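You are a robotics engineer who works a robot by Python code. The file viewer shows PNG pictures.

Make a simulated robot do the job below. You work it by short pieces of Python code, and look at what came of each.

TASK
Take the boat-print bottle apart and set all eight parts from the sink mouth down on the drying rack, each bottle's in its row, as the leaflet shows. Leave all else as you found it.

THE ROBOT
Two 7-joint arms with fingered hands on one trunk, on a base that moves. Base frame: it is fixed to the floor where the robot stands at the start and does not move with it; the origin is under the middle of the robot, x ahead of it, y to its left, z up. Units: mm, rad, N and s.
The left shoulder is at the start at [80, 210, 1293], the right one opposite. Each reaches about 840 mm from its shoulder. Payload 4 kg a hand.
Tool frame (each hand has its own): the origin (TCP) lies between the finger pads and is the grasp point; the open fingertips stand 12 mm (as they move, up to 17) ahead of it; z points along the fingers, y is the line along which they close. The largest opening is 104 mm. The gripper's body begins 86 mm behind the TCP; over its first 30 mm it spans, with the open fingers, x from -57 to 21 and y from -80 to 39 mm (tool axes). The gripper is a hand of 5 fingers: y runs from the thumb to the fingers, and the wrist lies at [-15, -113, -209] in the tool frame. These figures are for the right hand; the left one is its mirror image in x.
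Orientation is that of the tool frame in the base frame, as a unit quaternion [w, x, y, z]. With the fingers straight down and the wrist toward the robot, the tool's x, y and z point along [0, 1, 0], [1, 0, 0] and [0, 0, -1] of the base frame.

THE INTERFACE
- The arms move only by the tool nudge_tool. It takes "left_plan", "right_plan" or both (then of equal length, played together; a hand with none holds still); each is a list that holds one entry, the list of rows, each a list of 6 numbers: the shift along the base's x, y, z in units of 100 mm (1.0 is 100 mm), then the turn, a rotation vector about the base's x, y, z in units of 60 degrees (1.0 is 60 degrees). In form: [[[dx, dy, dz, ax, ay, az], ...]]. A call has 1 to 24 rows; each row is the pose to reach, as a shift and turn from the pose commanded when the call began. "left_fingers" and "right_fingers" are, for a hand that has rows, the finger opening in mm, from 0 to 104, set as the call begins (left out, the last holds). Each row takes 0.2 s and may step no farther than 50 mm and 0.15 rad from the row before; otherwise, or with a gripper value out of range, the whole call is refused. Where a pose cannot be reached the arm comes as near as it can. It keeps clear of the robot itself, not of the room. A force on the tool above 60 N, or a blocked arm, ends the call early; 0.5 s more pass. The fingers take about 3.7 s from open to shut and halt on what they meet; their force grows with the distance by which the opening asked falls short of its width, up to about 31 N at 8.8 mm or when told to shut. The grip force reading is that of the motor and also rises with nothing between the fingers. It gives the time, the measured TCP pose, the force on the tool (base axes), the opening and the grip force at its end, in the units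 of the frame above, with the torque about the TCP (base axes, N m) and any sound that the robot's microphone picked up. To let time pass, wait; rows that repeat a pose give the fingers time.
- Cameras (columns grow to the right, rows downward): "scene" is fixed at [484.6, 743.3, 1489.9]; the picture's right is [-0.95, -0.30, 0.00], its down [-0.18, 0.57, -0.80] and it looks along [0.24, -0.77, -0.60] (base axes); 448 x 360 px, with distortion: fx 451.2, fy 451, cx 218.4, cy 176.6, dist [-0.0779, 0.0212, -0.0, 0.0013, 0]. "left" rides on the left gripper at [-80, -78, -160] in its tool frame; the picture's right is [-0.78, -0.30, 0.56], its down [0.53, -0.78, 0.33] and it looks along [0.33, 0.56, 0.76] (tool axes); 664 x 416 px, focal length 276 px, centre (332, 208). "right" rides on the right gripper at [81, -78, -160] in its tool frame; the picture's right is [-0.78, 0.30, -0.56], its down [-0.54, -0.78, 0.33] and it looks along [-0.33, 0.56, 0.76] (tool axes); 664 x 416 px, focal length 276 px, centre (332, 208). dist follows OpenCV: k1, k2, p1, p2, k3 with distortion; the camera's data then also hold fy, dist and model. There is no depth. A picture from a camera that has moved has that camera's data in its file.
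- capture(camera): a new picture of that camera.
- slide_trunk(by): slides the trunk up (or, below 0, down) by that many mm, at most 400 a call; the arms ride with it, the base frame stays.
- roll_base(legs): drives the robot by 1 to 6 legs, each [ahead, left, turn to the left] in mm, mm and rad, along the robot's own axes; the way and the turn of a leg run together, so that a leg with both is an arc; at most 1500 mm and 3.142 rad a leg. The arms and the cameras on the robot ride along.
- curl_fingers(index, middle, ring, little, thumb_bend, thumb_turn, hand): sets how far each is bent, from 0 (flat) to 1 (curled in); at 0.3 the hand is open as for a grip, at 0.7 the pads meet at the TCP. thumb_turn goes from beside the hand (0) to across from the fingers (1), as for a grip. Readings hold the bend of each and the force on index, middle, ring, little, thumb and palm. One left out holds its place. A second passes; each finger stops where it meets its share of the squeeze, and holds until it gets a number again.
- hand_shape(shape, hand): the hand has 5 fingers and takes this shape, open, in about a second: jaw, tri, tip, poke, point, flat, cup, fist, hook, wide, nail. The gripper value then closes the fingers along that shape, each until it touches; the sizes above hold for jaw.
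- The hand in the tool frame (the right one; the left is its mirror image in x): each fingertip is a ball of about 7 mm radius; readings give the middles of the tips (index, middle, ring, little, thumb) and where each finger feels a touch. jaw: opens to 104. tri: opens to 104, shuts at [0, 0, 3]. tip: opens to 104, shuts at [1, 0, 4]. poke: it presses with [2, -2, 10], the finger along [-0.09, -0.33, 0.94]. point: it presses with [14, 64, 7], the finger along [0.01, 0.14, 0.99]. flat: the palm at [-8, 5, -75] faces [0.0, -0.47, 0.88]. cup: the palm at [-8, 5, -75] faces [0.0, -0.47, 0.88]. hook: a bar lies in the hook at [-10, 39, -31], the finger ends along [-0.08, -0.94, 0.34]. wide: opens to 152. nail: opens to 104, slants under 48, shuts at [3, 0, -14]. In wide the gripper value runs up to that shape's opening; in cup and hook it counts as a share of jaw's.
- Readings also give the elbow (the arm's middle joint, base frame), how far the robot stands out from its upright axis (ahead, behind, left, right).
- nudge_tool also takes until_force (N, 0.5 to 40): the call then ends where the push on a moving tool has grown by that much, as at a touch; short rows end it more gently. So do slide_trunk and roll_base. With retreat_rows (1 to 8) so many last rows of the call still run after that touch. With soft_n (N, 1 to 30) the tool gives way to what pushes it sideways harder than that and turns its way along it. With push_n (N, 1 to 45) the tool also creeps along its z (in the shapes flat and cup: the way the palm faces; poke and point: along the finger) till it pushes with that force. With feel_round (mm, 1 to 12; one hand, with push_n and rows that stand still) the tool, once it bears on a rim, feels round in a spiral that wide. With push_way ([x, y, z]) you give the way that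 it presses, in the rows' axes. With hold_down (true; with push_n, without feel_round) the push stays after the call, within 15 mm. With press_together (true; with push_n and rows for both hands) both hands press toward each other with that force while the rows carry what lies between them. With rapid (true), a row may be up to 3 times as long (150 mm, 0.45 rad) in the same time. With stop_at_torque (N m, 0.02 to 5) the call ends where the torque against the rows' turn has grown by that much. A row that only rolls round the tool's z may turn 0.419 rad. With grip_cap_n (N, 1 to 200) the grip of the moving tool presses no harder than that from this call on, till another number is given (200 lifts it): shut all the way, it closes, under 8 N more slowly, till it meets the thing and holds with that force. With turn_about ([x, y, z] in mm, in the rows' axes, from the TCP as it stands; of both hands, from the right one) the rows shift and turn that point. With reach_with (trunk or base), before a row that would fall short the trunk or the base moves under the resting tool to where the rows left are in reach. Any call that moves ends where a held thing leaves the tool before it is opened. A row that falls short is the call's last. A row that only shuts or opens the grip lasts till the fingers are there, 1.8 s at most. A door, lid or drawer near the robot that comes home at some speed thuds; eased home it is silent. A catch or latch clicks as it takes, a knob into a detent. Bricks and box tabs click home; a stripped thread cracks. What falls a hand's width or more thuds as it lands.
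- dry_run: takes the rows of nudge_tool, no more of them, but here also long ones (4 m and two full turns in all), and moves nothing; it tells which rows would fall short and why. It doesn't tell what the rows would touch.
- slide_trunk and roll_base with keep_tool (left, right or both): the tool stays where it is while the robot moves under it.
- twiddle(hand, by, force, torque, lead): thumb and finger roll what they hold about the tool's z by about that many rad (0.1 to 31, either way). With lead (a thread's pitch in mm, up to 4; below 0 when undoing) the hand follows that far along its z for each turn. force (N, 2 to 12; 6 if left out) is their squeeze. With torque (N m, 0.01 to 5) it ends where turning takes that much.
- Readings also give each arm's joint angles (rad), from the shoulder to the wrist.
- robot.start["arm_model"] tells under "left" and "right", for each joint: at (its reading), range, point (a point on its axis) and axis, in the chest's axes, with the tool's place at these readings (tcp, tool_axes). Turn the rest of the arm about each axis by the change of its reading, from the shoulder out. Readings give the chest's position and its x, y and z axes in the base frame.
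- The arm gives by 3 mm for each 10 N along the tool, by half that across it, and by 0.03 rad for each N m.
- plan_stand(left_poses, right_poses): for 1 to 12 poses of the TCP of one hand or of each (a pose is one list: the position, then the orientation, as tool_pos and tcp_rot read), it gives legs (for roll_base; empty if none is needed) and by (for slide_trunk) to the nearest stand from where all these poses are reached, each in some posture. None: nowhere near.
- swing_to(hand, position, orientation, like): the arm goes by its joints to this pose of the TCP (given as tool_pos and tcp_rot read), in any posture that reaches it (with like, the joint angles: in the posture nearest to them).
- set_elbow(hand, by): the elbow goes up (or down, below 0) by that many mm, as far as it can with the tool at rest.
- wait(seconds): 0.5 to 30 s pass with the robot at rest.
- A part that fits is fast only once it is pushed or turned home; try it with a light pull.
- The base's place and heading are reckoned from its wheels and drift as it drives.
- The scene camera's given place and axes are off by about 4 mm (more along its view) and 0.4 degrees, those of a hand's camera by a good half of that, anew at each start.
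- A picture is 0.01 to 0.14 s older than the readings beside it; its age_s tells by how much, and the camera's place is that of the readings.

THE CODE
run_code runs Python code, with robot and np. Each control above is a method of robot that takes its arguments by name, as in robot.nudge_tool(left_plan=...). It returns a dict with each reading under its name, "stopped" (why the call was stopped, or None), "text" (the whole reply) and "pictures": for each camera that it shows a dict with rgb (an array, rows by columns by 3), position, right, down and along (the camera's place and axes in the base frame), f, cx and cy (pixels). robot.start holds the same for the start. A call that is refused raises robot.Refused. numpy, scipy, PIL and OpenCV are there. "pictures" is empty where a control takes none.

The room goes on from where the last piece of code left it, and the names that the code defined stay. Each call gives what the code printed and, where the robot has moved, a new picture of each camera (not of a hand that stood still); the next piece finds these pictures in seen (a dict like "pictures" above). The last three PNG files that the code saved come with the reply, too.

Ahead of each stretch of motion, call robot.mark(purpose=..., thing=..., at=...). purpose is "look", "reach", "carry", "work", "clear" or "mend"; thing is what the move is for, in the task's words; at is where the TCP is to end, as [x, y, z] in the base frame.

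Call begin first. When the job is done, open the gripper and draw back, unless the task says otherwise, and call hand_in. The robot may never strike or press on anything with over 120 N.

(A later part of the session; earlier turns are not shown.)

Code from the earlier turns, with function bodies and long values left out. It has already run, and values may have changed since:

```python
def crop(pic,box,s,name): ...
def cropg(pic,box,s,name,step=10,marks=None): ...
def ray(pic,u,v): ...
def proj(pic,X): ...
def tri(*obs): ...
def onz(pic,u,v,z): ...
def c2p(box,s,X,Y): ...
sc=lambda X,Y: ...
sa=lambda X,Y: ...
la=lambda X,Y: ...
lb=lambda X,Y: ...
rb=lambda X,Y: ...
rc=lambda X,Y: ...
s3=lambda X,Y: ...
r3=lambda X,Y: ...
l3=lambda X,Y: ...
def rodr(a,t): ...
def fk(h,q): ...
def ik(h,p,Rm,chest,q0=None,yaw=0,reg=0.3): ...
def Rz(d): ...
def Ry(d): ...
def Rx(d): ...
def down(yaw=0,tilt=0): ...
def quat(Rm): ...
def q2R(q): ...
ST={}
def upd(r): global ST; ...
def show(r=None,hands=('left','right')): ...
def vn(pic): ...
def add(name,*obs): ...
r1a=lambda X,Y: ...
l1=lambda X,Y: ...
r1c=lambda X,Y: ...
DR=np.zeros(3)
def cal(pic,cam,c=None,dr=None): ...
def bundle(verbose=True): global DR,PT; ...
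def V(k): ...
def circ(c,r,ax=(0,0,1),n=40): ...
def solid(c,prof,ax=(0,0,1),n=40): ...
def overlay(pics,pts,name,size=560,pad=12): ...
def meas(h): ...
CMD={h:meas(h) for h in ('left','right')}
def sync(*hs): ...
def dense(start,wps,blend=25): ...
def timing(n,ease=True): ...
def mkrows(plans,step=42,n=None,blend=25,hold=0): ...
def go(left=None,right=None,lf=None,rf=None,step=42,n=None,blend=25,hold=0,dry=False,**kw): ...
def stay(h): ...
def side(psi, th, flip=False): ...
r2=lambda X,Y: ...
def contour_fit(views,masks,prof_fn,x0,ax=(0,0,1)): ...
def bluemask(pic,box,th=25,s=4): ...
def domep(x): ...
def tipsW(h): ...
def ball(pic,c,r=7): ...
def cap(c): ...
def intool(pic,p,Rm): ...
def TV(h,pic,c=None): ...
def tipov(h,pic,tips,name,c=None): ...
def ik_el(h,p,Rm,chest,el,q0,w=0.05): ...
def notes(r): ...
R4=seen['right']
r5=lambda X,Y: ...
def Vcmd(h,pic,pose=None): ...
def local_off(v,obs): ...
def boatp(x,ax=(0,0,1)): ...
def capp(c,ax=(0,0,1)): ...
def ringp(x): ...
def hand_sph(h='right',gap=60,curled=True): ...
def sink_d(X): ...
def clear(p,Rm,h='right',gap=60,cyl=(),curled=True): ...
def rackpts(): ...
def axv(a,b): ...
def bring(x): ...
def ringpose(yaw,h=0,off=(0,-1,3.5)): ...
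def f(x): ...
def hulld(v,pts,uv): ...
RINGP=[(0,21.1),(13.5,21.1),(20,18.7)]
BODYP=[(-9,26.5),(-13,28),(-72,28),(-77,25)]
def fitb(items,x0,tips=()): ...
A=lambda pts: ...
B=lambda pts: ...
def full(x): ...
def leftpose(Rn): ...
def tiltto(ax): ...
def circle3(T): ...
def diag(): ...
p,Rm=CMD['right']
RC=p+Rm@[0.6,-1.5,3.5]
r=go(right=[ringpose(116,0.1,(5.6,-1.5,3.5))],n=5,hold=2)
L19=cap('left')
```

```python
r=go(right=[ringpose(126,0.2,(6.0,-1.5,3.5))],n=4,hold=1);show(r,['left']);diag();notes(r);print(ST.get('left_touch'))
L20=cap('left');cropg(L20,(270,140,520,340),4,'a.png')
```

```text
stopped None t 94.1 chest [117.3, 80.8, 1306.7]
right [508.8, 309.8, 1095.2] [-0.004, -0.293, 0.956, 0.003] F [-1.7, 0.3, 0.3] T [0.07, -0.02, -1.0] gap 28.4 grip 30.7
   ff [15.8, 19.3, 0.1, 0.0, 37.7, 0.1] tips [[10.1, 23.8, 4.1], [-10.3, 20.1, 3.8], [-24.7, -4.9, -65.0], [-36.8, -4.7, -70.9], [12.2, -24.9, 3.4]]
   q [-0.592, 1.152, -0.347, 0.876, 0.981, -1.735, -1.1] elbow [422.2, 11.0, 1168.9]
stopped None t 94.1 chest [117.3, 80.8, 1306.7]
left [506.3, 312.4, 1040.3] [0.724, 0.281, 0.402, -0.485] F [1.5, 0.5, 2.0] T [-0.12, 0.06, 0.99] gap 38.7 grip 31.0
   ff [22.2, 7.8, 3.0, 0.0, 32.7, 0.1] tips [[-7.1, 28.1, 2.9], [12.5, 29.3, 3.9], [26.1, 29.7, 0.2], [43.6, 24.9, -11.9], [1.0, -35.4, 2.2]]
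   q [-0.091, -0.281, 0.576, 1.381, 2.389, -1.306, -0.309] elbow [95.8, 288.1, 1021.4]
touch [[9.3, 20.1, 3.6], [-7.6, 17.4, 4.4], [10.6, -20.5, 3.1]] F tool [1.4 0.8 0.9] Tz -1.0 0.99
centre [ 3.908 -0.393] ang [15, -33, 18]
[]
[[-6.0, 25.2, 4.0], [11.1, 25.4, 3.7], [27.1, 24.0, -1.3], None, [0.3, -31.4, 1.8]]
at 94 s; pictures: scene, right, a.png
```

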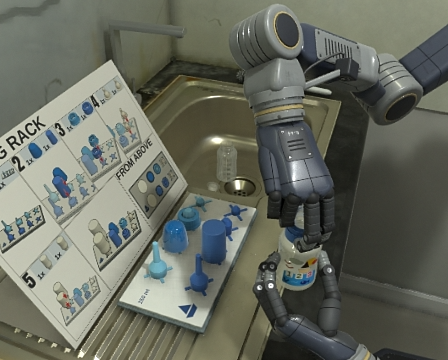

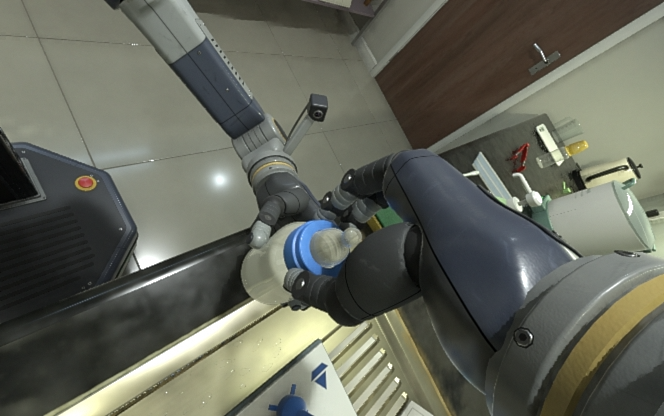

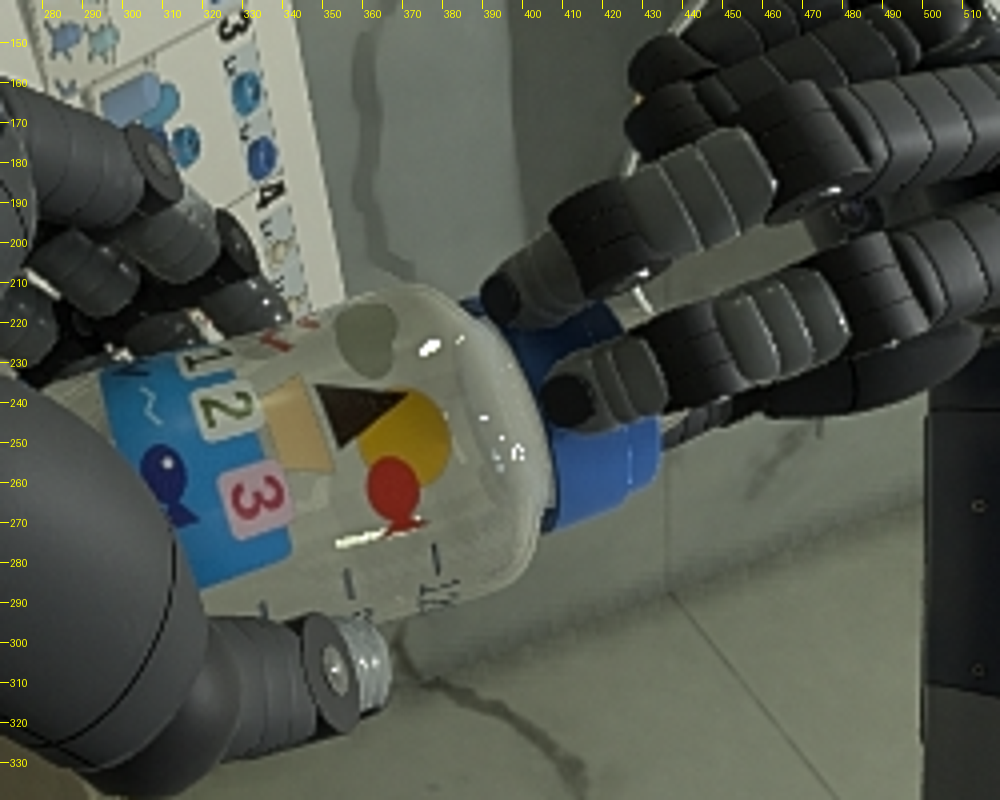

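```python
r=go(right=[ringpose(129,0.2,(8.0,-1.5,3.5)),ringpose(136,0.3,(9.0,-1.5,3.5))],n=5,hold=1,blend=0);show(r,['left']);diag();notes(r);print(ST.get('left_touch'))
L21=cap('left');cropg(L21,(270,140,520,340),4,'a.png')
```

```text
stopped None t 95.6 chest [117.3, 80.8, 1306.7]
right [510.2, 311.9, 1095.3] [-0.003, -0.38, 0.925, -0.003] F [-0.6, -5.7, 0.0] T [-0.17, -0.06, -0.81] gap 27.7 grip 31.2
   ff [12.9, 16.4, 0.0, 0.0, 37.3, 0.0] tips [[11.4, 24.2, 3.9], [-9.8, 21.1, 4.4], [-24.7, -4.9, -65.0], [-36.8, -4.7, -70.9], [8.9, -25.4, 2.8]]
   q [-0.62, 1.241, -0.363, 0.7, 1.021, -1.785, -1.302] elbow [422.7, 26.2, 1192.3]
stopped None t 95.6 chest [117.3, 80.8, 1306.7]
left [506.2, 315.7, 1040.0] [0.724, 0.28, 0.402, -0.486] F [-0.3, 6.2, 0.8] T [-0.14, 0.09, 0.83] gap 38.3 grip 31.3
   ff [23.7, 9.8, 4.7, 0.1, 29.5, 0.0] tips [[-6.2, 28.3, 3.1], [11.4, 30.6, 4.1], [28.0, 29.1, 0.0], [43.6, 24.9, -11.9], [-2.6, -33.0, 2.7]]
   q [-0.091, -0.278, 0.59, 1.372, 2.384, -1.314, -0.302] elbow [95.8, 286.7, 1022.6]
touch [[10.8, 19.7, 4.4], [-8.2, 18.2, 4.1], [7.1, -21.0, 2.3]] F tool [ 4.3 -4.1  0.4] Tz -0.81 0.83
centre [ 2.803 -0.091] ang [22, -31, 12]
[]
[[-5.8, 25.1, 4.1], [10.2, 25.4, 4.7], [26.9, 24.2, -0.4], None, [-2.3, -29.0, 3.2]]
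at 96 s; pictures: scene, right, left, a.png
```

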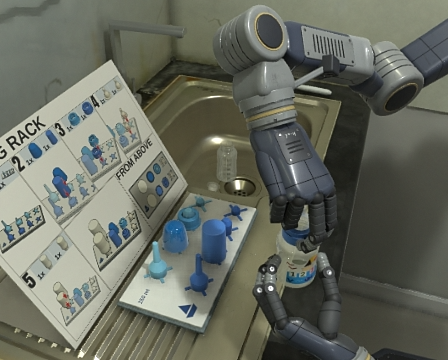

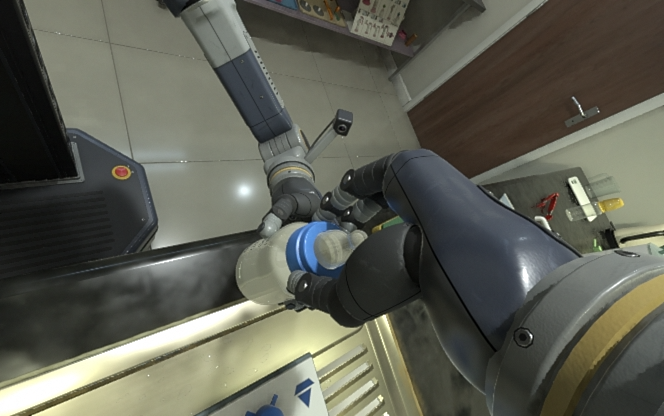

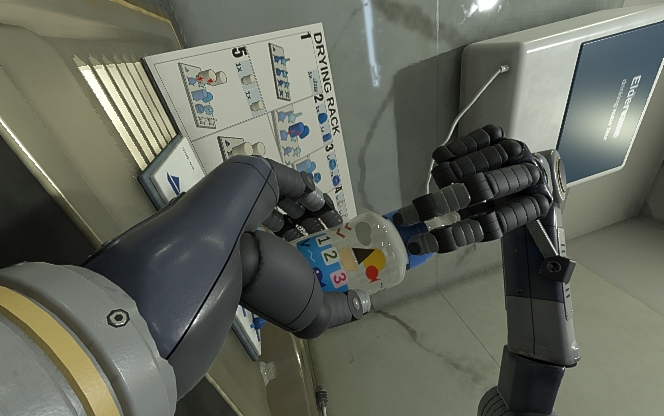

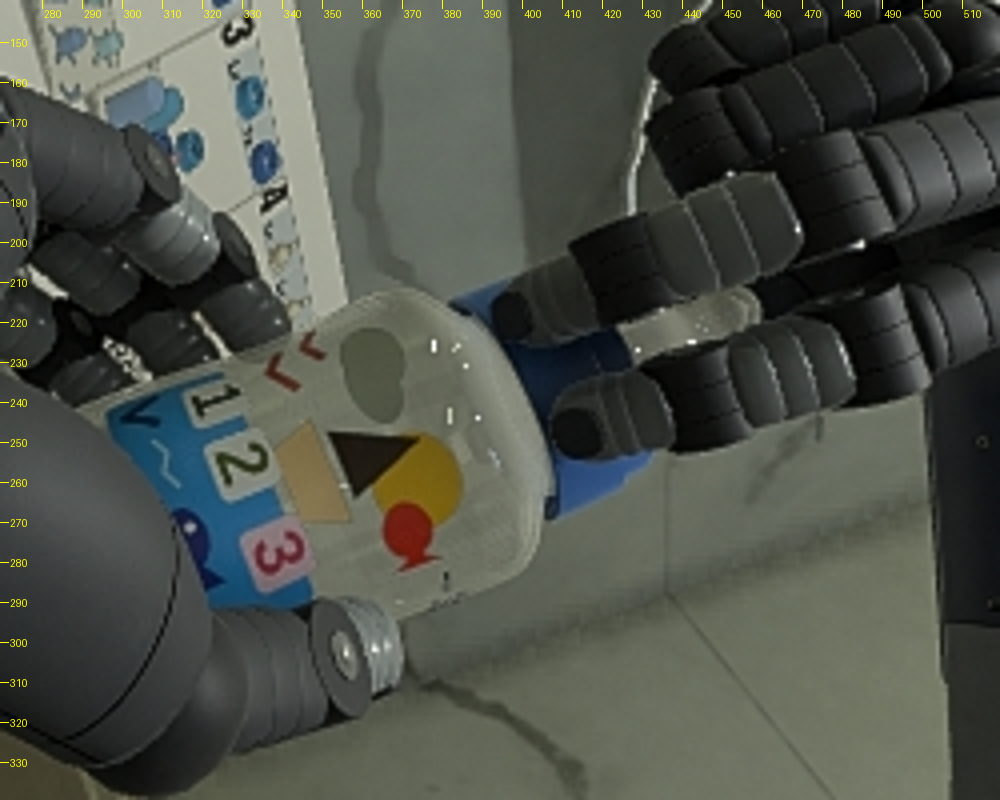

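```python
r=upd(robot.wait(seconds=2));show(r);diag()
L22=cap('left');cropg(L22,(270,140,520,340),4,'a.png')
cropg(R4,(35,100,260,325),5,'b.png')
```

```text
stopped None t 97.6 chest [117.3, 80.9, 1306.7]
left [506.4, 316.0, 1040.2] [0.724, 0.28, 0.403, -0.485] F [1.1, 6.9, 0.7] T [-0.18, 0.13, 0.83] gap 38.3 grip 31.4
   ff [23.3, 10.3, 5.2, 0.0, 29.9, 0.0] tips [[-6.2, 28.3, 3.1], [11.4, 30.6, 4.1], [28.0, 29.1, 0.0], [43.6, 24.9, -11.9], [-1.6, -32.4, 3.6]]
   q [-0.091, -0.278, 0.59, 1.374, 2.384, -1.312, -0.298] elbow [95.8, 286.7, 1022.6]
right [510.1, 311.9, 1095.2] [-0.003, -0.381, 0.925, -0.003] F [-1.3, -6.3, 0.1] T [-0.18, -0.11, -0.73] gap 27.7 grip 31.4
   ff [12.6, 16.3, 0.0, 0.0, 37.3, 0.0] tips [[11.4, 24.2, 3.9], [-9.8, 21.1, 4.4], [-24.7, -4.9, -65.0], [-36.8, -4.7, -70.9], [8.9, -25.4, 2.8]]
   q [-0.62, 1.241, -0.363, 0.7, 1.021, -1.785, -1.302] elbow [422.7, 26.2, 1192.3]
touch [[9.9, 19.8, 4.5], [-8.4, 18.0, 4.2], [7.5, -21.0, 2.8]] F tool [ 4.7 -4.1 -0.1] Tz -0.73 0.83
centre [ 2.633 -0.243] ang [20, -31, 13]
at 98 s; pictures: scene, a.png, b.png
```

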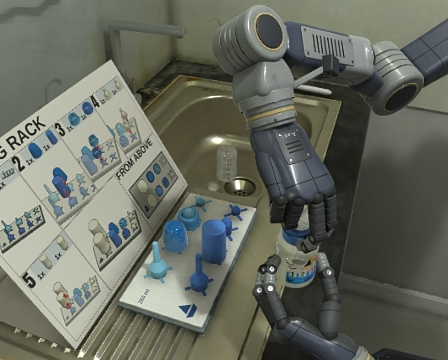

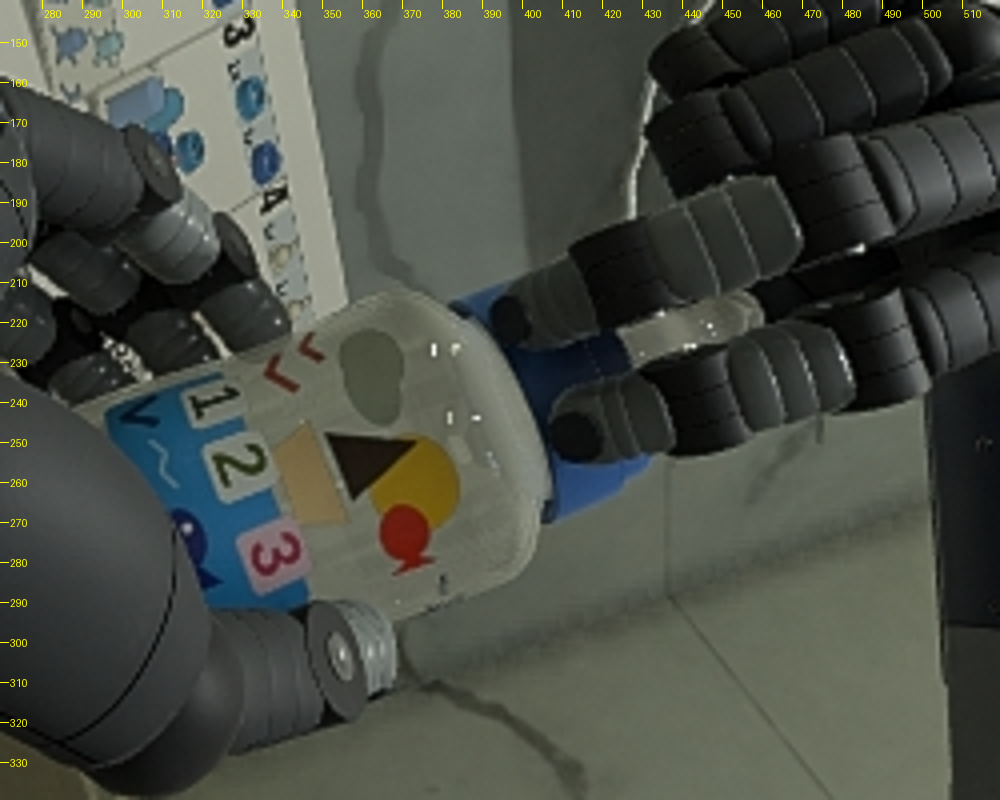

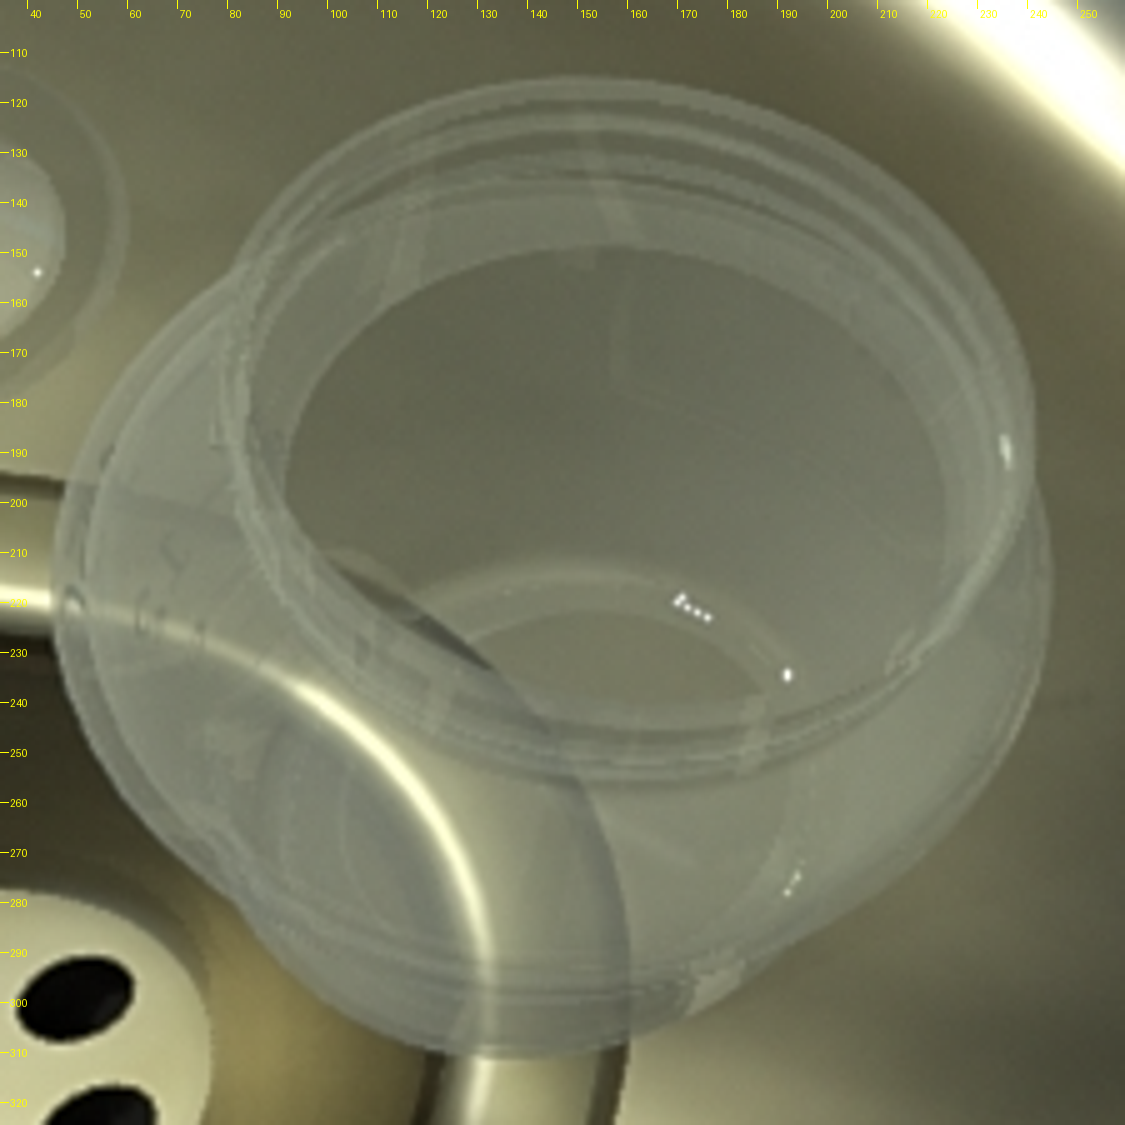

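```python
robot.mark(purpose='mend',thing='firmer grips for the tight screw ring',at=[508,307,1095])
RC=np.array([508.0,305.6,RC[2]])
r=go(right=[ringpose(107,0,(-0.3,-1.2,3.5))],n=6,hold=2);show(r,['left']);diag();notes(r);print(ST['left_bend'],ST['right_bend'])
L23=cap('left');R23=cap('right');cropg(L23,(270,140,520,340),4,'a.png');cropg(R23,(220,190,390,330),6,'b.png')
```

```text
stopped None t 99.7 chest [117.2, 80.7, 1306.7]
right [504.9, 306.0, 1095.4] [-0.001, -0.146, 0.989, -0.002] F [-1.1, -3.6, 0.1] T [-0.03, -0.03, -0.32] gap 28.9 grip 31.3
   ff [11.1, 17.5, 0.0, 0.0, 30.2, 0.0] tips [[10.8, 19.8, 3.0], [-6.9, 24.5, 4.9], [-24.7, -4.9, -65.0], [-36.8, -4.7, -70.9], [-6.4, -25.7, 2.6]]
   q [-0.569, 1.035, -0.346, 1.124, 0.848, -1.67, -0.768] elbow [406.6, -2.5, 1136.9]
stopped None t 99.7 chest [117.2, 80.7, 1306.7]
left [505.4, 313.8, 1040.4] [0.72, 0.282, 0.4, -0.492] F [0.9, 4.4, 0.2] T [-0.2, 0.12, 0.31] gap 38.2 grip 30.4
   ff [19.8, 10.6, 4.7, 0.0, 28.5, 0.0] tips [[-6.2, 28.3, 3.1], [11.4, 30.6, 4.1], [27.3, 30.3, -0.3], [43.6, 24.9, -11.9], [-1.6, -32.4, 3.6]]
   q [-0.098, -0.272, 0.597, 1.37, 2.372, -1.325, -0.286] elbow [96.4, 288.5, 1020.9]
touch [[8.4, 16.7, 3.7], [-6.7, 21.4, 4.9], [-5.7, -21.4, 2.6]] F tool [ 2.6 -3.5  0.2] Tz -0.32 0.31
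centre [-5.071  0.026] ang [39, -4, -2]
[]
[0.54, 0.52, 0.53, 0.58, 0.55, 1.0] [0.6, 0.56, 1.0, 1.0, 0.58, 1.0]
at 100 s; pictures: scene, right, a.png, b.png
```

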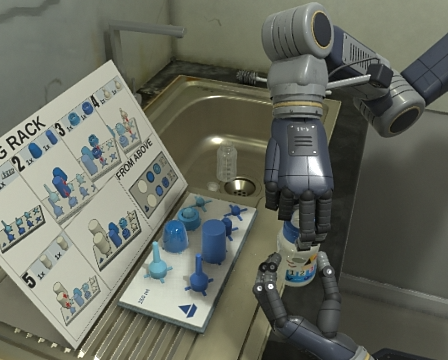

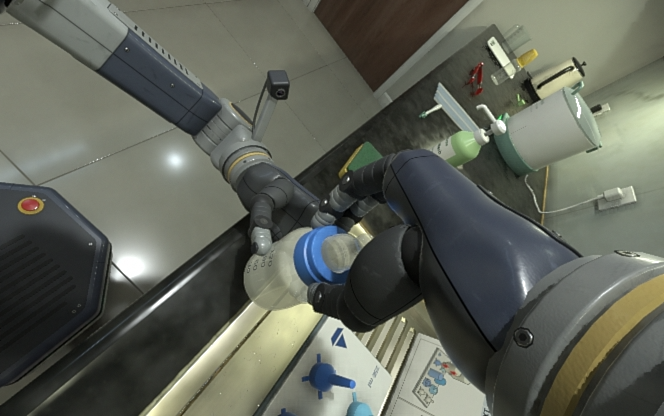

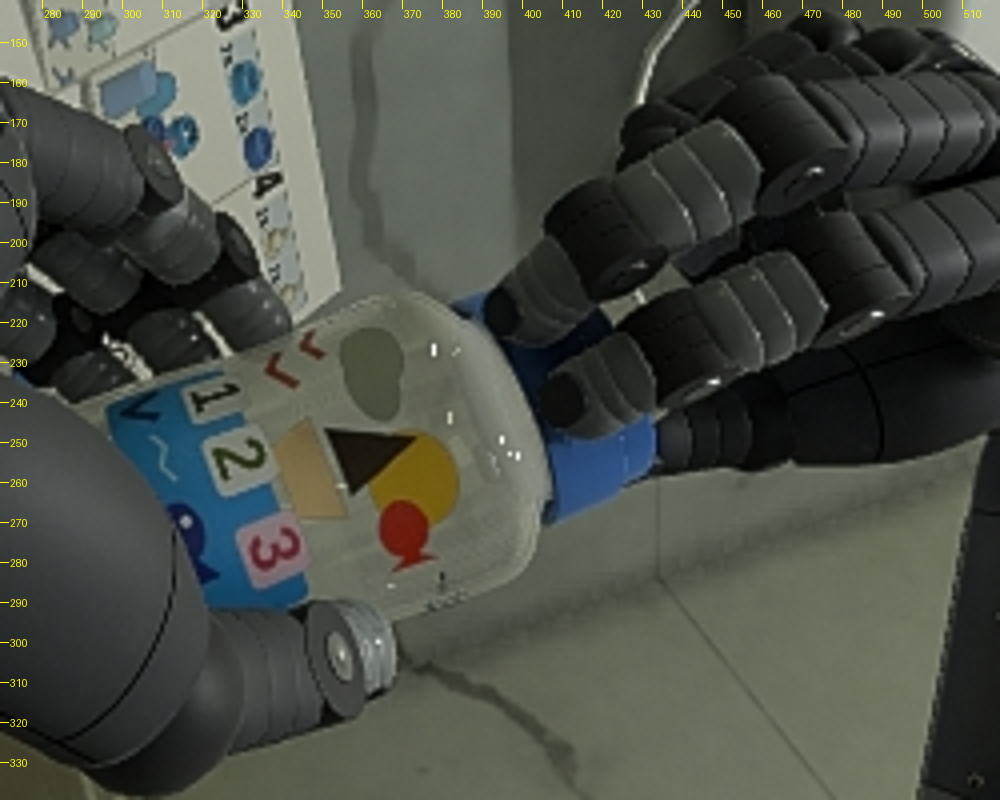

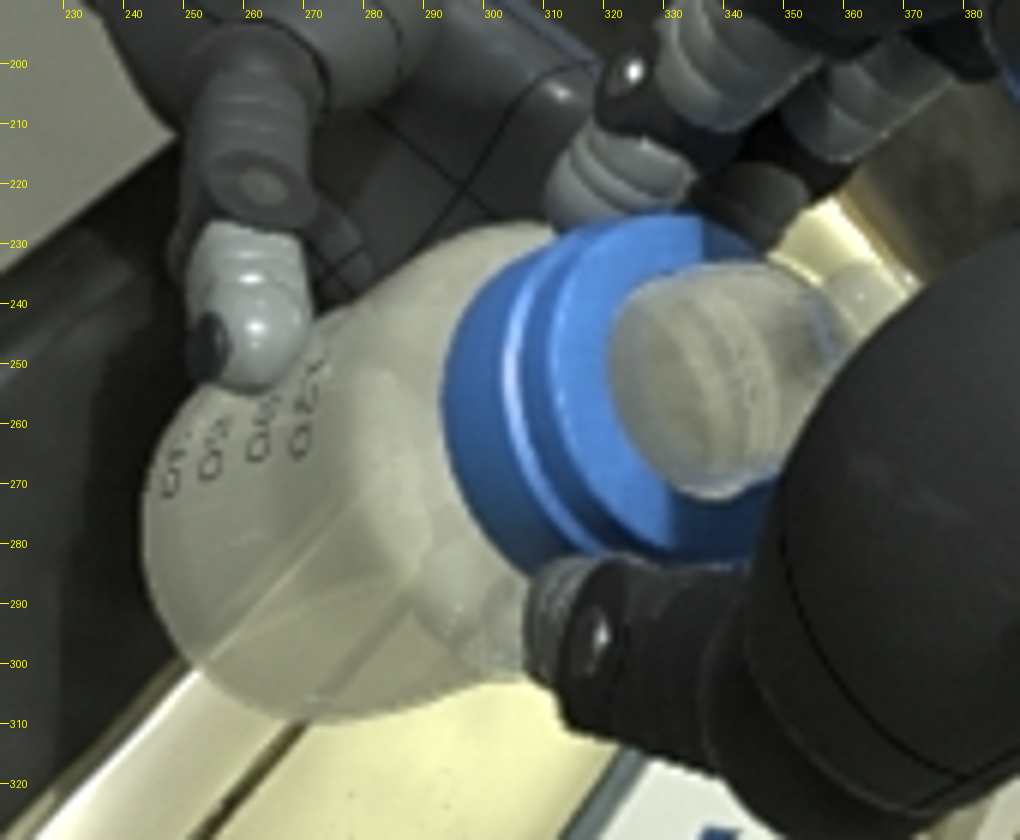

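```python
r=upd(robot.curl_fingers(middle=0.8,hand='left'));show(r);diag();notes(r);print(ST['left_bend'],ST.get('left_touch'))
```

```text
stopped None t 100.7 chest [117.2, 80.7, 1306.7]
left [505.6, 313.1, 1040.6] [0.718, 0.285, 0.399, -0.495] F [0.6, 4.7, 0.7] T [-0.13, 0.07, 0.11] gap 45.9 grip 28.2
   ff [16.3, 7.0, 5.5, 0.0, 26.9, 0.0] tips [[-6.4, 28.8, 3.7], [12.6, 30.5, 7.7], [27.0, 30.5, 0.1], [43.6, 24.9, -11.9], [-0.8, -31.9, 2.3]]
   q [-0.101, -0.269, 0.604, 1.367, 2.365, -1.333, -0.281] elbow [97.3, 288.4, 1020.6]
right [505.3, 305.8, 1095.2] [0.0, -0.15, 0.989, -0.004] F [-0.7, -4.6, 0.0] T [-0.12, -0.07, -0.13] gap 28.9 grip 30.6
   ff [12.5, 17.7, 0.1, 0.1, 31.7, 0.0] tips [[10.2, 21.1, 4.0], [-7.3, 23.7, 3.6], [-24.7, -4.9, -65.0], [-36.8, -4.7, -70.9], [-3.1, -27.4, 2.2]]
   q [-0.569, 1.038, -0.346, 1.119, 0.85, -1.674, -0.775] elbow [408.6, -1.8, 1138.1]
touch [[7.7, 16.8, 3.6], [-7.2, 20.1, 4.0], [-3.4, -22.3, 3.3]] F tool [ 2.  -3.8  0. ] Tz -0.13 0.11
centre [-4.055 -0.988] ang [33, -8, 2]
[]
[0.54, 0.5, 0.52, 0.58, 0.55, 1.0] [[-5.5, 24.4, 5.6], [11.6, 26.2, 8.3], [26.6, 25.8, -0.7], None, [0.1, -28.9, 3.4]]
at 101 s; pictures: scene, left
```

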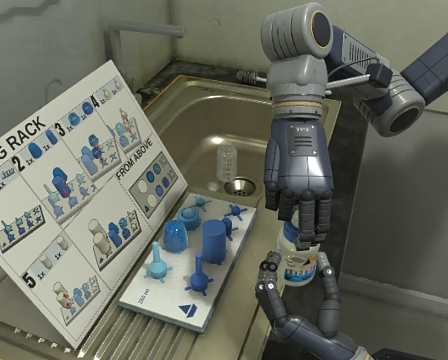

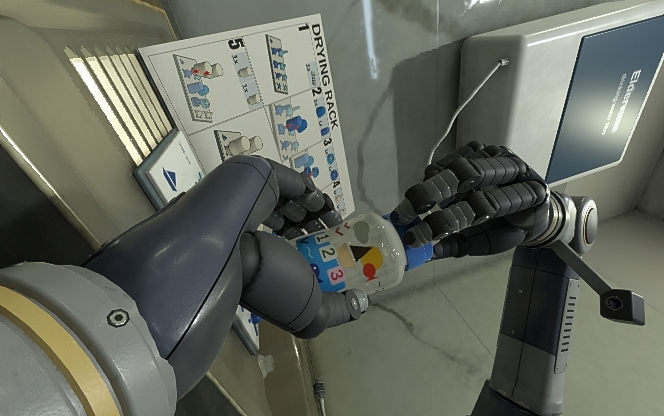

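```python
r=go(left=stay('left'),lf=104,n=1,hold=2);show(r,['right']);diag();notes(r)
L24=cap('left');R24=cap('right');S24=cap('scene');cropg(L24,(270,140,520,340),4,'a.png');cropg(R24,(220,190,390,330),6,'b.png');cropg(S24,(230,200,380,350),6,'c.png')
```

```text
stopped None t 102.4 chest [117.2, 80.7, 1306.7]
left [505.7, 312.0, 1039.4] [0.716, 0.29, 0.398, -0.494] F [-0.1, -0.6, 0.2] T [-0.04, -0.01, -0.01] gap 101.4 grip 0.0
   ff [0.0, 0.0, 0.0, 0.2, 0.0, 0.0] tips [[-6.3, 59.0, 2.9], [10.8, 59.0, 4.0], [26.6, 60.6, 0.1], [43.4, 55.5, -17.8], [-0.1, -60.2, 1.9]]
   q [-0.103, -0.265, 0.606, 1.368, 2.36, -1.337, -0.283] elbow [95.8, 288.5, 1021.2]
stopped None t 102.4 chest [117.2, 80.7, 1306.7]
right [505.8, 307.2, 1096.3] [-0.001, -0.15, 0.989, -0.001] F [0.2, -0.2, 0.9] T [0.0, -0.02, 0.04] gap 30.7 grip 21.5
   ff [9.7, 12.5, 0.0, 0.1, 20.2, 0.0] tips [[9.6, 21.6, 4.0], [-7.8, 22.4, 3.9], [-25.0, -4.5, -65.4], [-36.8, -4.7, -70.9], [2.0, -27.2, 4.0]]
   q [-0.571, 1.037, -0.344, 1.115, 0.855, -1.67, -0.777] elbow [406.4, -3.5, 1138.5]
touch [[7.6, 18.0, 4.1], [-8.1, 18.7, 4.0], [0.8, -21.9, 3.0]] F tool [ 0.2 -1.2 -0.1] Tz 0.04 -0.01
centre [-1.115 -1.044] ang [25, -19, 5]
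[]
at 102 s; pictures: scene, left, a.png, b.png, c.png
```

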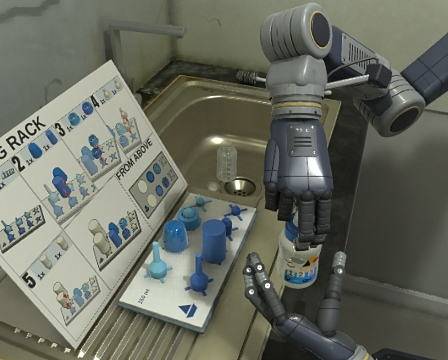

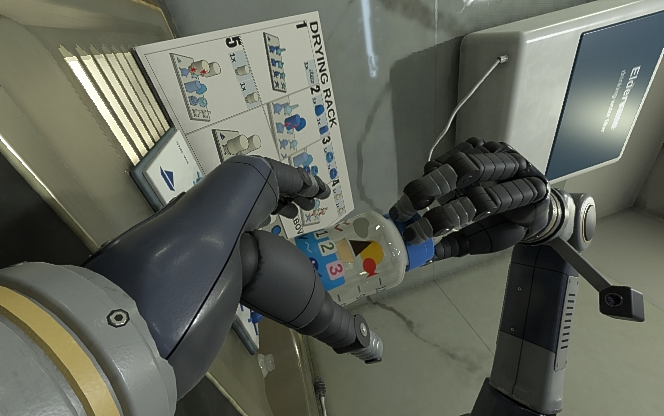

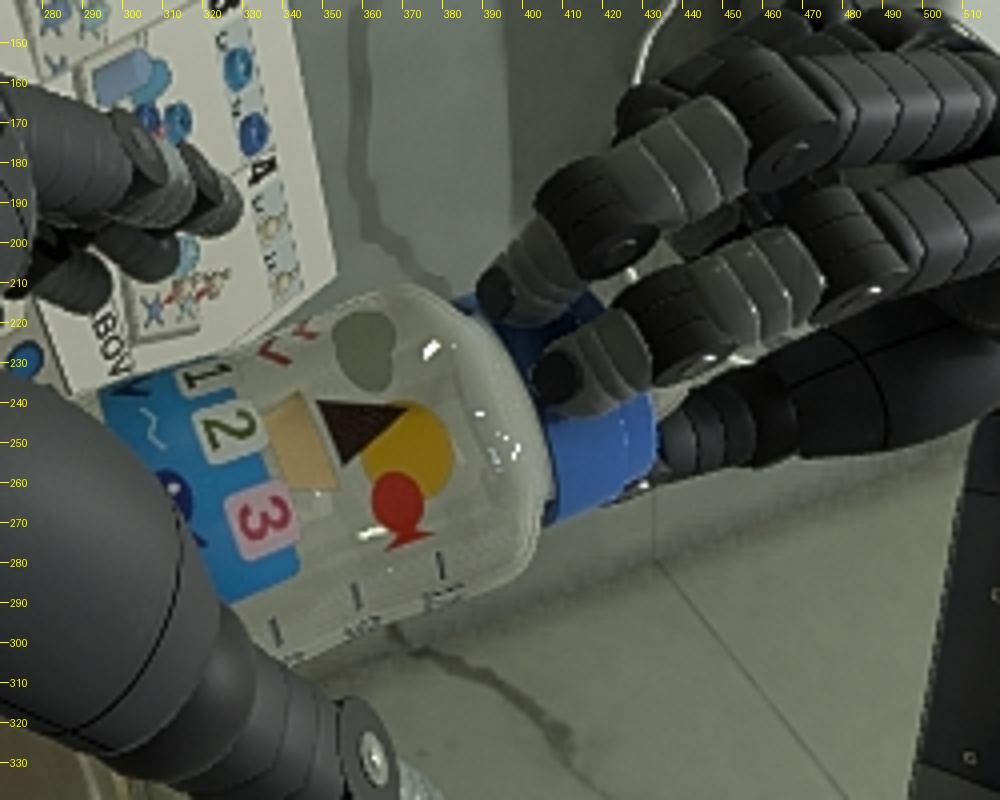

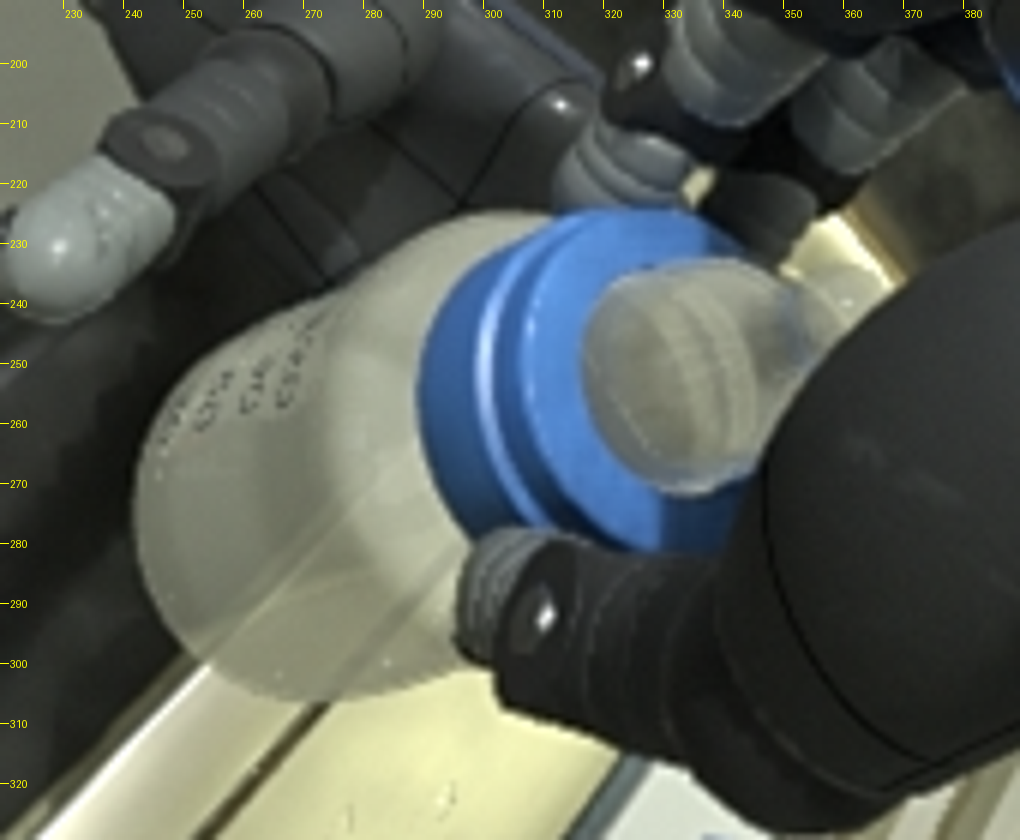

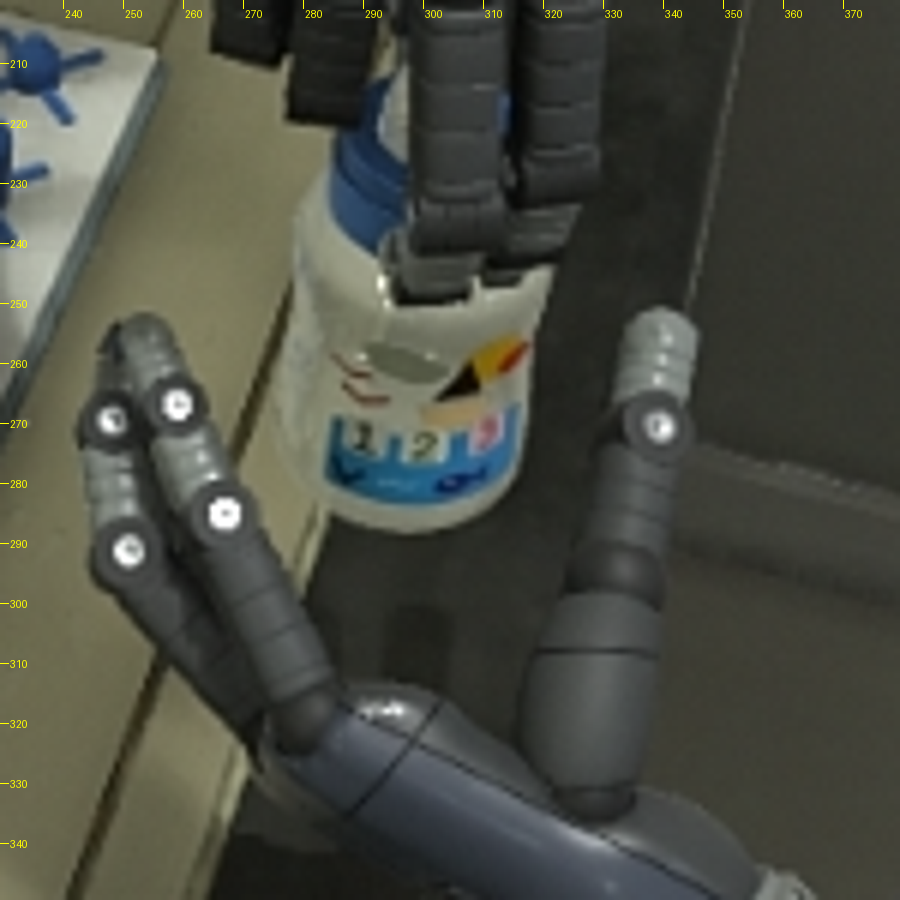

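```python
vl=Vcmd('left',L24);vr=Vcmd('right',R24);vs=cal(S24,'scene',None,DR);vs['cy']+=2.3
B=lambda pts:[c2p((220,190),6,*p) for p in pts];C_=lambda pts:[c2p((230,200),6,*p) for p in pts]
items=[(vl,RINGP,A([(453,300),(548,524),(620,492),(657,460),(652,400)])),
 (vl,BODYP,A([(400,284),(355,292),(505,585),(450,605),(110,383),(290,662)])),
 (vr,RINGP,B([(418,390),(435,315),(490,255),(560,217),(630,208),(700,222),(435,485),(465,532)])),
 (vr,BODYP,B([(132,505),(160,410),(230,340),(500,210),(430,220),(310,703),(220,683),(150,600),(400,693)])),
 (vs,BODYP,C_([(400,533),(470,518),(520,465),(290,470),(340,520),(295,215)]))]
xb,e=fitb(items,[508,305,1084,0,0]);print(xb,e,CMD['right'][0],CMD['left'][0])
pl,Rl=CMD['left']
def onplane(v,uv,p0,n):
    o,d=ray(v,*uv);return o+d*((p0-o)@n)/(d@n)
for nm,px,xx in [('th IP',(660,425),0),('th MCP',(615,578),0),('th base',(595,800),0),('th inner',(520,730),0),('th inner2',(565,590),0),('palm',(440,705),0),('palm2',(530,778),0),('palm3',(380,680),0),('idx MCP',(300,720),-8),('idx PIP',(225,513),-7),('idx DIP',(177,404),-7),('mid PIP',(128,550),11),('mid DIP',(110,420),11)]:
    print(nm,(Rl.T@(onplane(vs,C_([px])[0],pl+Rl[:,0]*xx,Rl[:,0])-pl)).round())
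```

```text
[ 506.56   306.064 1083.735    0.019    0.023] 1.0971493376149923 [ 507.362  306.66  1095.309] [ 506.1  310.8 1040.4]
th IP [ -0. -57. -18.]
th MCP [  0. -42. -52.]
th base [  0. -33. -98.]
th inner [ -0. -18. -83.]
th inner2 [ -0. -31. -54.]
palm [ -0.  -1. -77.]
palm2 [ -0. -19. -93.]
palm3 [  0.  12. -72.]
idx MCP [ -8.  31. -80.]
idx PIP [ -7.  44. -36.]
idx DIP [ -7.  53. -12.]
mid PIP [ 11.  64. -41.]
mid DIP [ 11.  66. -12.]
at 102 s; pictures: none, as the robot has not moved
```

```python
r=upd(robot.curl_fingers(thumb_bend=0.05,hand='left'));show(r,['left'])
ax=axv(*xb[3:5]);BC=xb[:3]+ax*(47-77)
Rl2=tiltto(ax)@side(-60,0)
def lpose(y,z): return BC-Rl2@[0,y,z],Rl2
print(lpose(-9,-46)[0],ik('left',*lpose(-9,-46),np.array(ST['chest position']),ST['left_joint angles'])[:2])
r=go(left=[lpose(-4,-22),lpose(-6,-38)],n=8);notes(r);show(r,['right'])
cropg(cap('scene'),(230,200,380,350),6,'c.png')
```

```text
stopped None t 103.3 chest [117.2, 80.7, 1306.7]
left [505.7, 312.0, 1039.4] [0.716, 0.29, 0.398, -0.494] F [0.2, 0.3, 0.2] T [-0.04, 0.0, -0.03] gap 120.3 grip 0.0
   ff [0.0, 0.0, 0.0, 0.0, 0.0, 0.1] tips [[-6.3, 59.0, 2.9], [10.8, 59.0, 4.0], [26.6, 60.6, 0.1], [43.4, 55.5, -17.8], [1.6, -76.0, -6.7]]
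   q [-0.103, -0.265, 0.606, 1.368, 2.36, -1.337, -0.283] elbow [95.8, 288.5, 1021.2]
[ 536.798  270.03  1053.999] (array([-0.136, -0.452,  0.488,  1.892,  1.855, -0.731, -0.083]), np.float64(0.0011615201713435935))
stopped None t 105.3 chest [117.3, 80.6, 1306.3]
left [530.3, 275.7, 1053.4] [0.613, 0.344, 0.613, -0.361] F [1.2, 1.0, 0.4] T [0.01, -0.02, -0.01] gap 120.3 grip 0.0
   ff [0.1, 0.0, 0.0, 0.0, 0.1, 0.0] tips [[-6.3, 59.0, 2.9], [10.8, 59.0, 4.0], [26.6, 60.6, 0.1], [43.1, 55.8, -19.0], [1.6, -76.0, -6.7]]
   q [-0.176, -0.494, 0.525, 1.902, 1.923, -0.724, -0.126] elbow [37.3, 307.8, 1049.3]
[]
stopped None t 105.3 chest [117.3, 80.6, 1306.3]
right [506.1, 307.1, 1096.2] [-0.001, -0.15, 0.989, -0.001] F [0.1, 0.0, 0.0] T [-0.01, 0.01, -0.01] gap 31.3 grip 21.2
   ff [8.8, 13.9, 0.1, 0.1, 20.9, 0.0] tips [[9.6, 21.6, 4.0], [-8.9, 24.4, 4.0], [-25.0, -4.5, -65.4], [-36.8, -4.7, -70.9], [-0.1, -26.3, 3.1]]
   q [-0.571, 1.038, -0.344, 1.114, 0.855, -1.67, -0.777] elbow [408.9, -4.3, 1139.8]
at 105 s; pictures: scene, left, c.png
```

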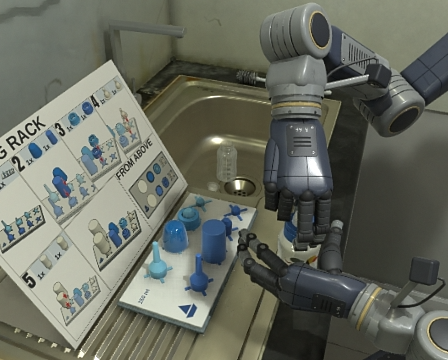

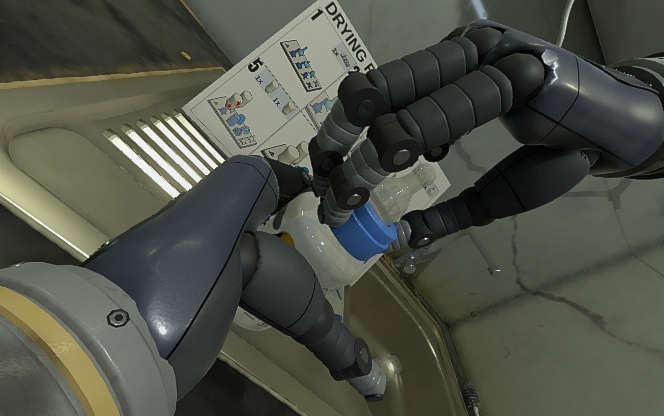

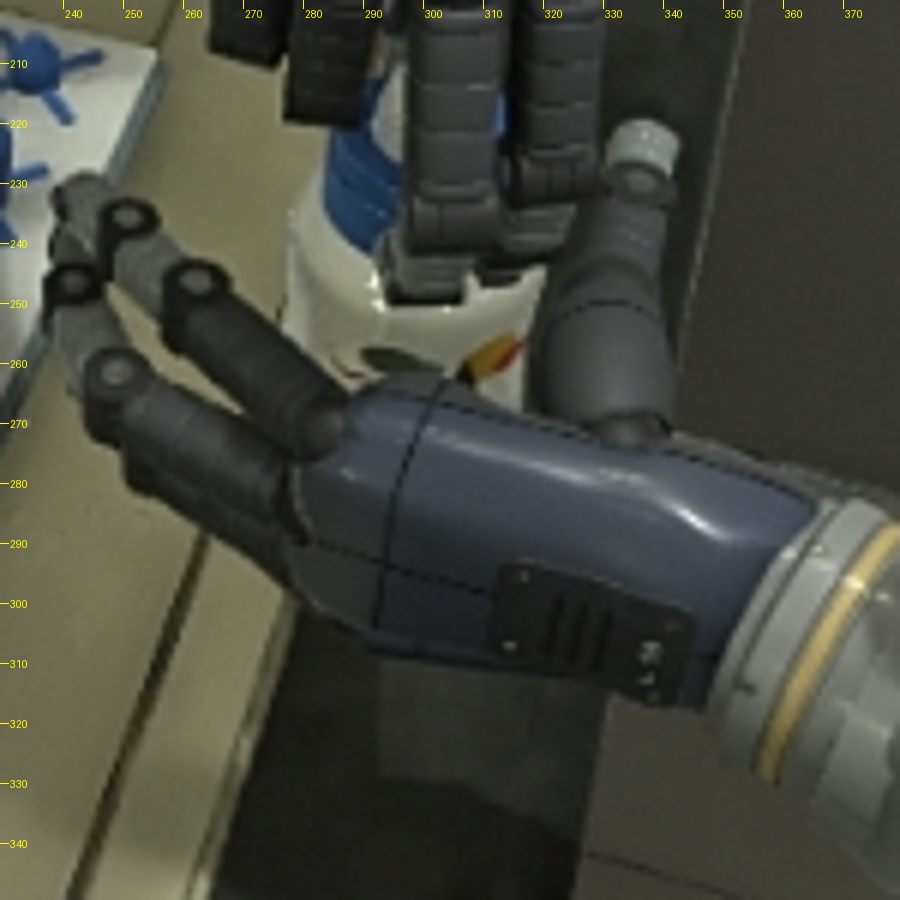

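```python
r=go(left=[lpose(-4,-49)],n=3,until_force=2);notes(r);print(r.get('left_touch'));show(r,['right']);print(Rl2.T@(BC-meas('left')[0]))
```

```text
stopped None t 106.4 chest [117.1, 80.7, 1306.3]
left [534.8, 266.2, 1054.3] [0.613, 0.344, 0.613, -0.361] F [-0.4, 0.8, 0.0] T [0.0, -0.02, 0.0] gap 121.1 grip 1.2
   ff [0.0, 0.1, 0.0, 0.5, 0.8, 0.0] tips [[-6.3, 59.0, 2.9], [10.8, 59.0, 4.0], [26.6, 60.6, 0.1], [43.1, 55.8, -19.0], [1.6, -76.0, -6.7]]
   q [-0.178, -0.489, 0.49, 1.908, 1.913, -0.689, -0.127] elbow [39.9, 308.5, 1050.1]
[]
[None, None, None, [45.5, 23.5, -57.8], [-9.2, -26.0, -64.0]]
stopped None t 106.4 chest [117.1, 80.7, 1306.3]
right [506.1, 306.8, 1096.3] [-0.001, -0.15, 0.989, -0.002] F [0.7, -1.2, -0.2] T [-0.08, -0.04, -0.02] gap 31.3 grip 21.9
   ff [8.4, 13.9, 0.0, 0.1, 21.4, 0.0] tips [[9.6, 21.6, 4.0], [-8.9, 24.4, 4.0], [-25.0, -4.5, -65.4], [-36.8, -4.7, -70.9], [-0.1, -26.3, 3.1]]
   q [-0.571, 1.038, -0.344, 1.114, 0.853, -1.67, -0.777] elbow [408.9, -4.3, 1139.8]
[  0.174  -5.348 -48.32 ]
at 106 s; pictures: scene, left
```

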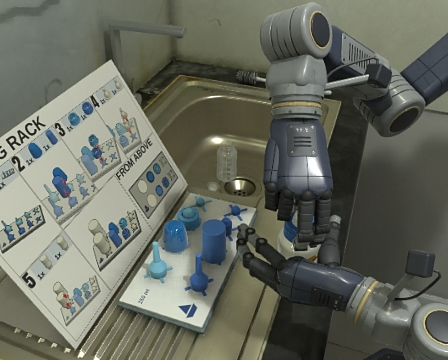

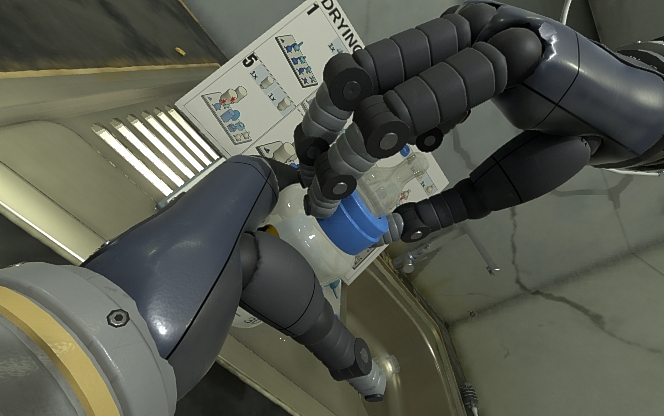

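```python
r=upd(robot.curl_fingers(index=0.95,middle=0.95,ring=0.95,hand='left'));show(r);diag();notes(r);print(ST['left_bend'],ST.get('left_touch'))
```

```text
stopped None t 107.7 chest [117.1, 80.7, 1306.3]
left [535.1, 266.7, 1054.3] [0.614, 0.342, 0.613, -0.363] F [1.7, 2.4, -1.0] T [0.0, 0.07, -0.1] gap 72.3 grip 15.2
   ff [15.9, 0.0, 0.0, 0.1, 14.3, 0.0] tips [[-6.5, 9.3, 2.6], [8.3, 2.2, -9.8], [26.2, 0.6, -8.2], [43.1, 55.8, -19.0], [-12.9, -77.0, -7.0]]
   q [-0.18, -0.487, 0.494, 1.906, 1.911, -0.691, -0.124] elbow [37.9, 307.3, 1048.5]
right [504.3, 307.5, 1094.4] [-0.002, -0.15, 0.989, -0.002] F [-2.7, -2.5, -0.7] T [-0.04, 0.01, -0.01] gap 30.8 grip 26.3
   ff [10.1, 11.4, 0.1, 0.0, 20.9, 0.0] tips [[8.7, 22.0, 3.8], [-8.9, 24.4, 4.0], [-25.0, -4.5, -65.4], [-36.8, -4.7, -70.9], [0.4, -26.2, 2.9]]
   q [-0.571, 1.038, -0.344, 1.115, 0.855, -1.672, -0.775] elbow [408.9, -4.3, 1139.8]
touch [[8.6, 17.8, 3.7], [-7.9, 20.0, 4.0], [0.4, -21.6, 2.8]] F tool [ 0.1 -0.8 -0.2] Tz -0.01 -0.1
centre [-2.236 -0.498] ang [31, -15, 7]
[]
[0.69, 0.75, 0.74, 0.31, 0.0, 0.95] [[-9.6, 23.4, -42.9], None, None, None, [-10.0, -28.1, -64.8]]
at 108 s; pictures: scene, left
```

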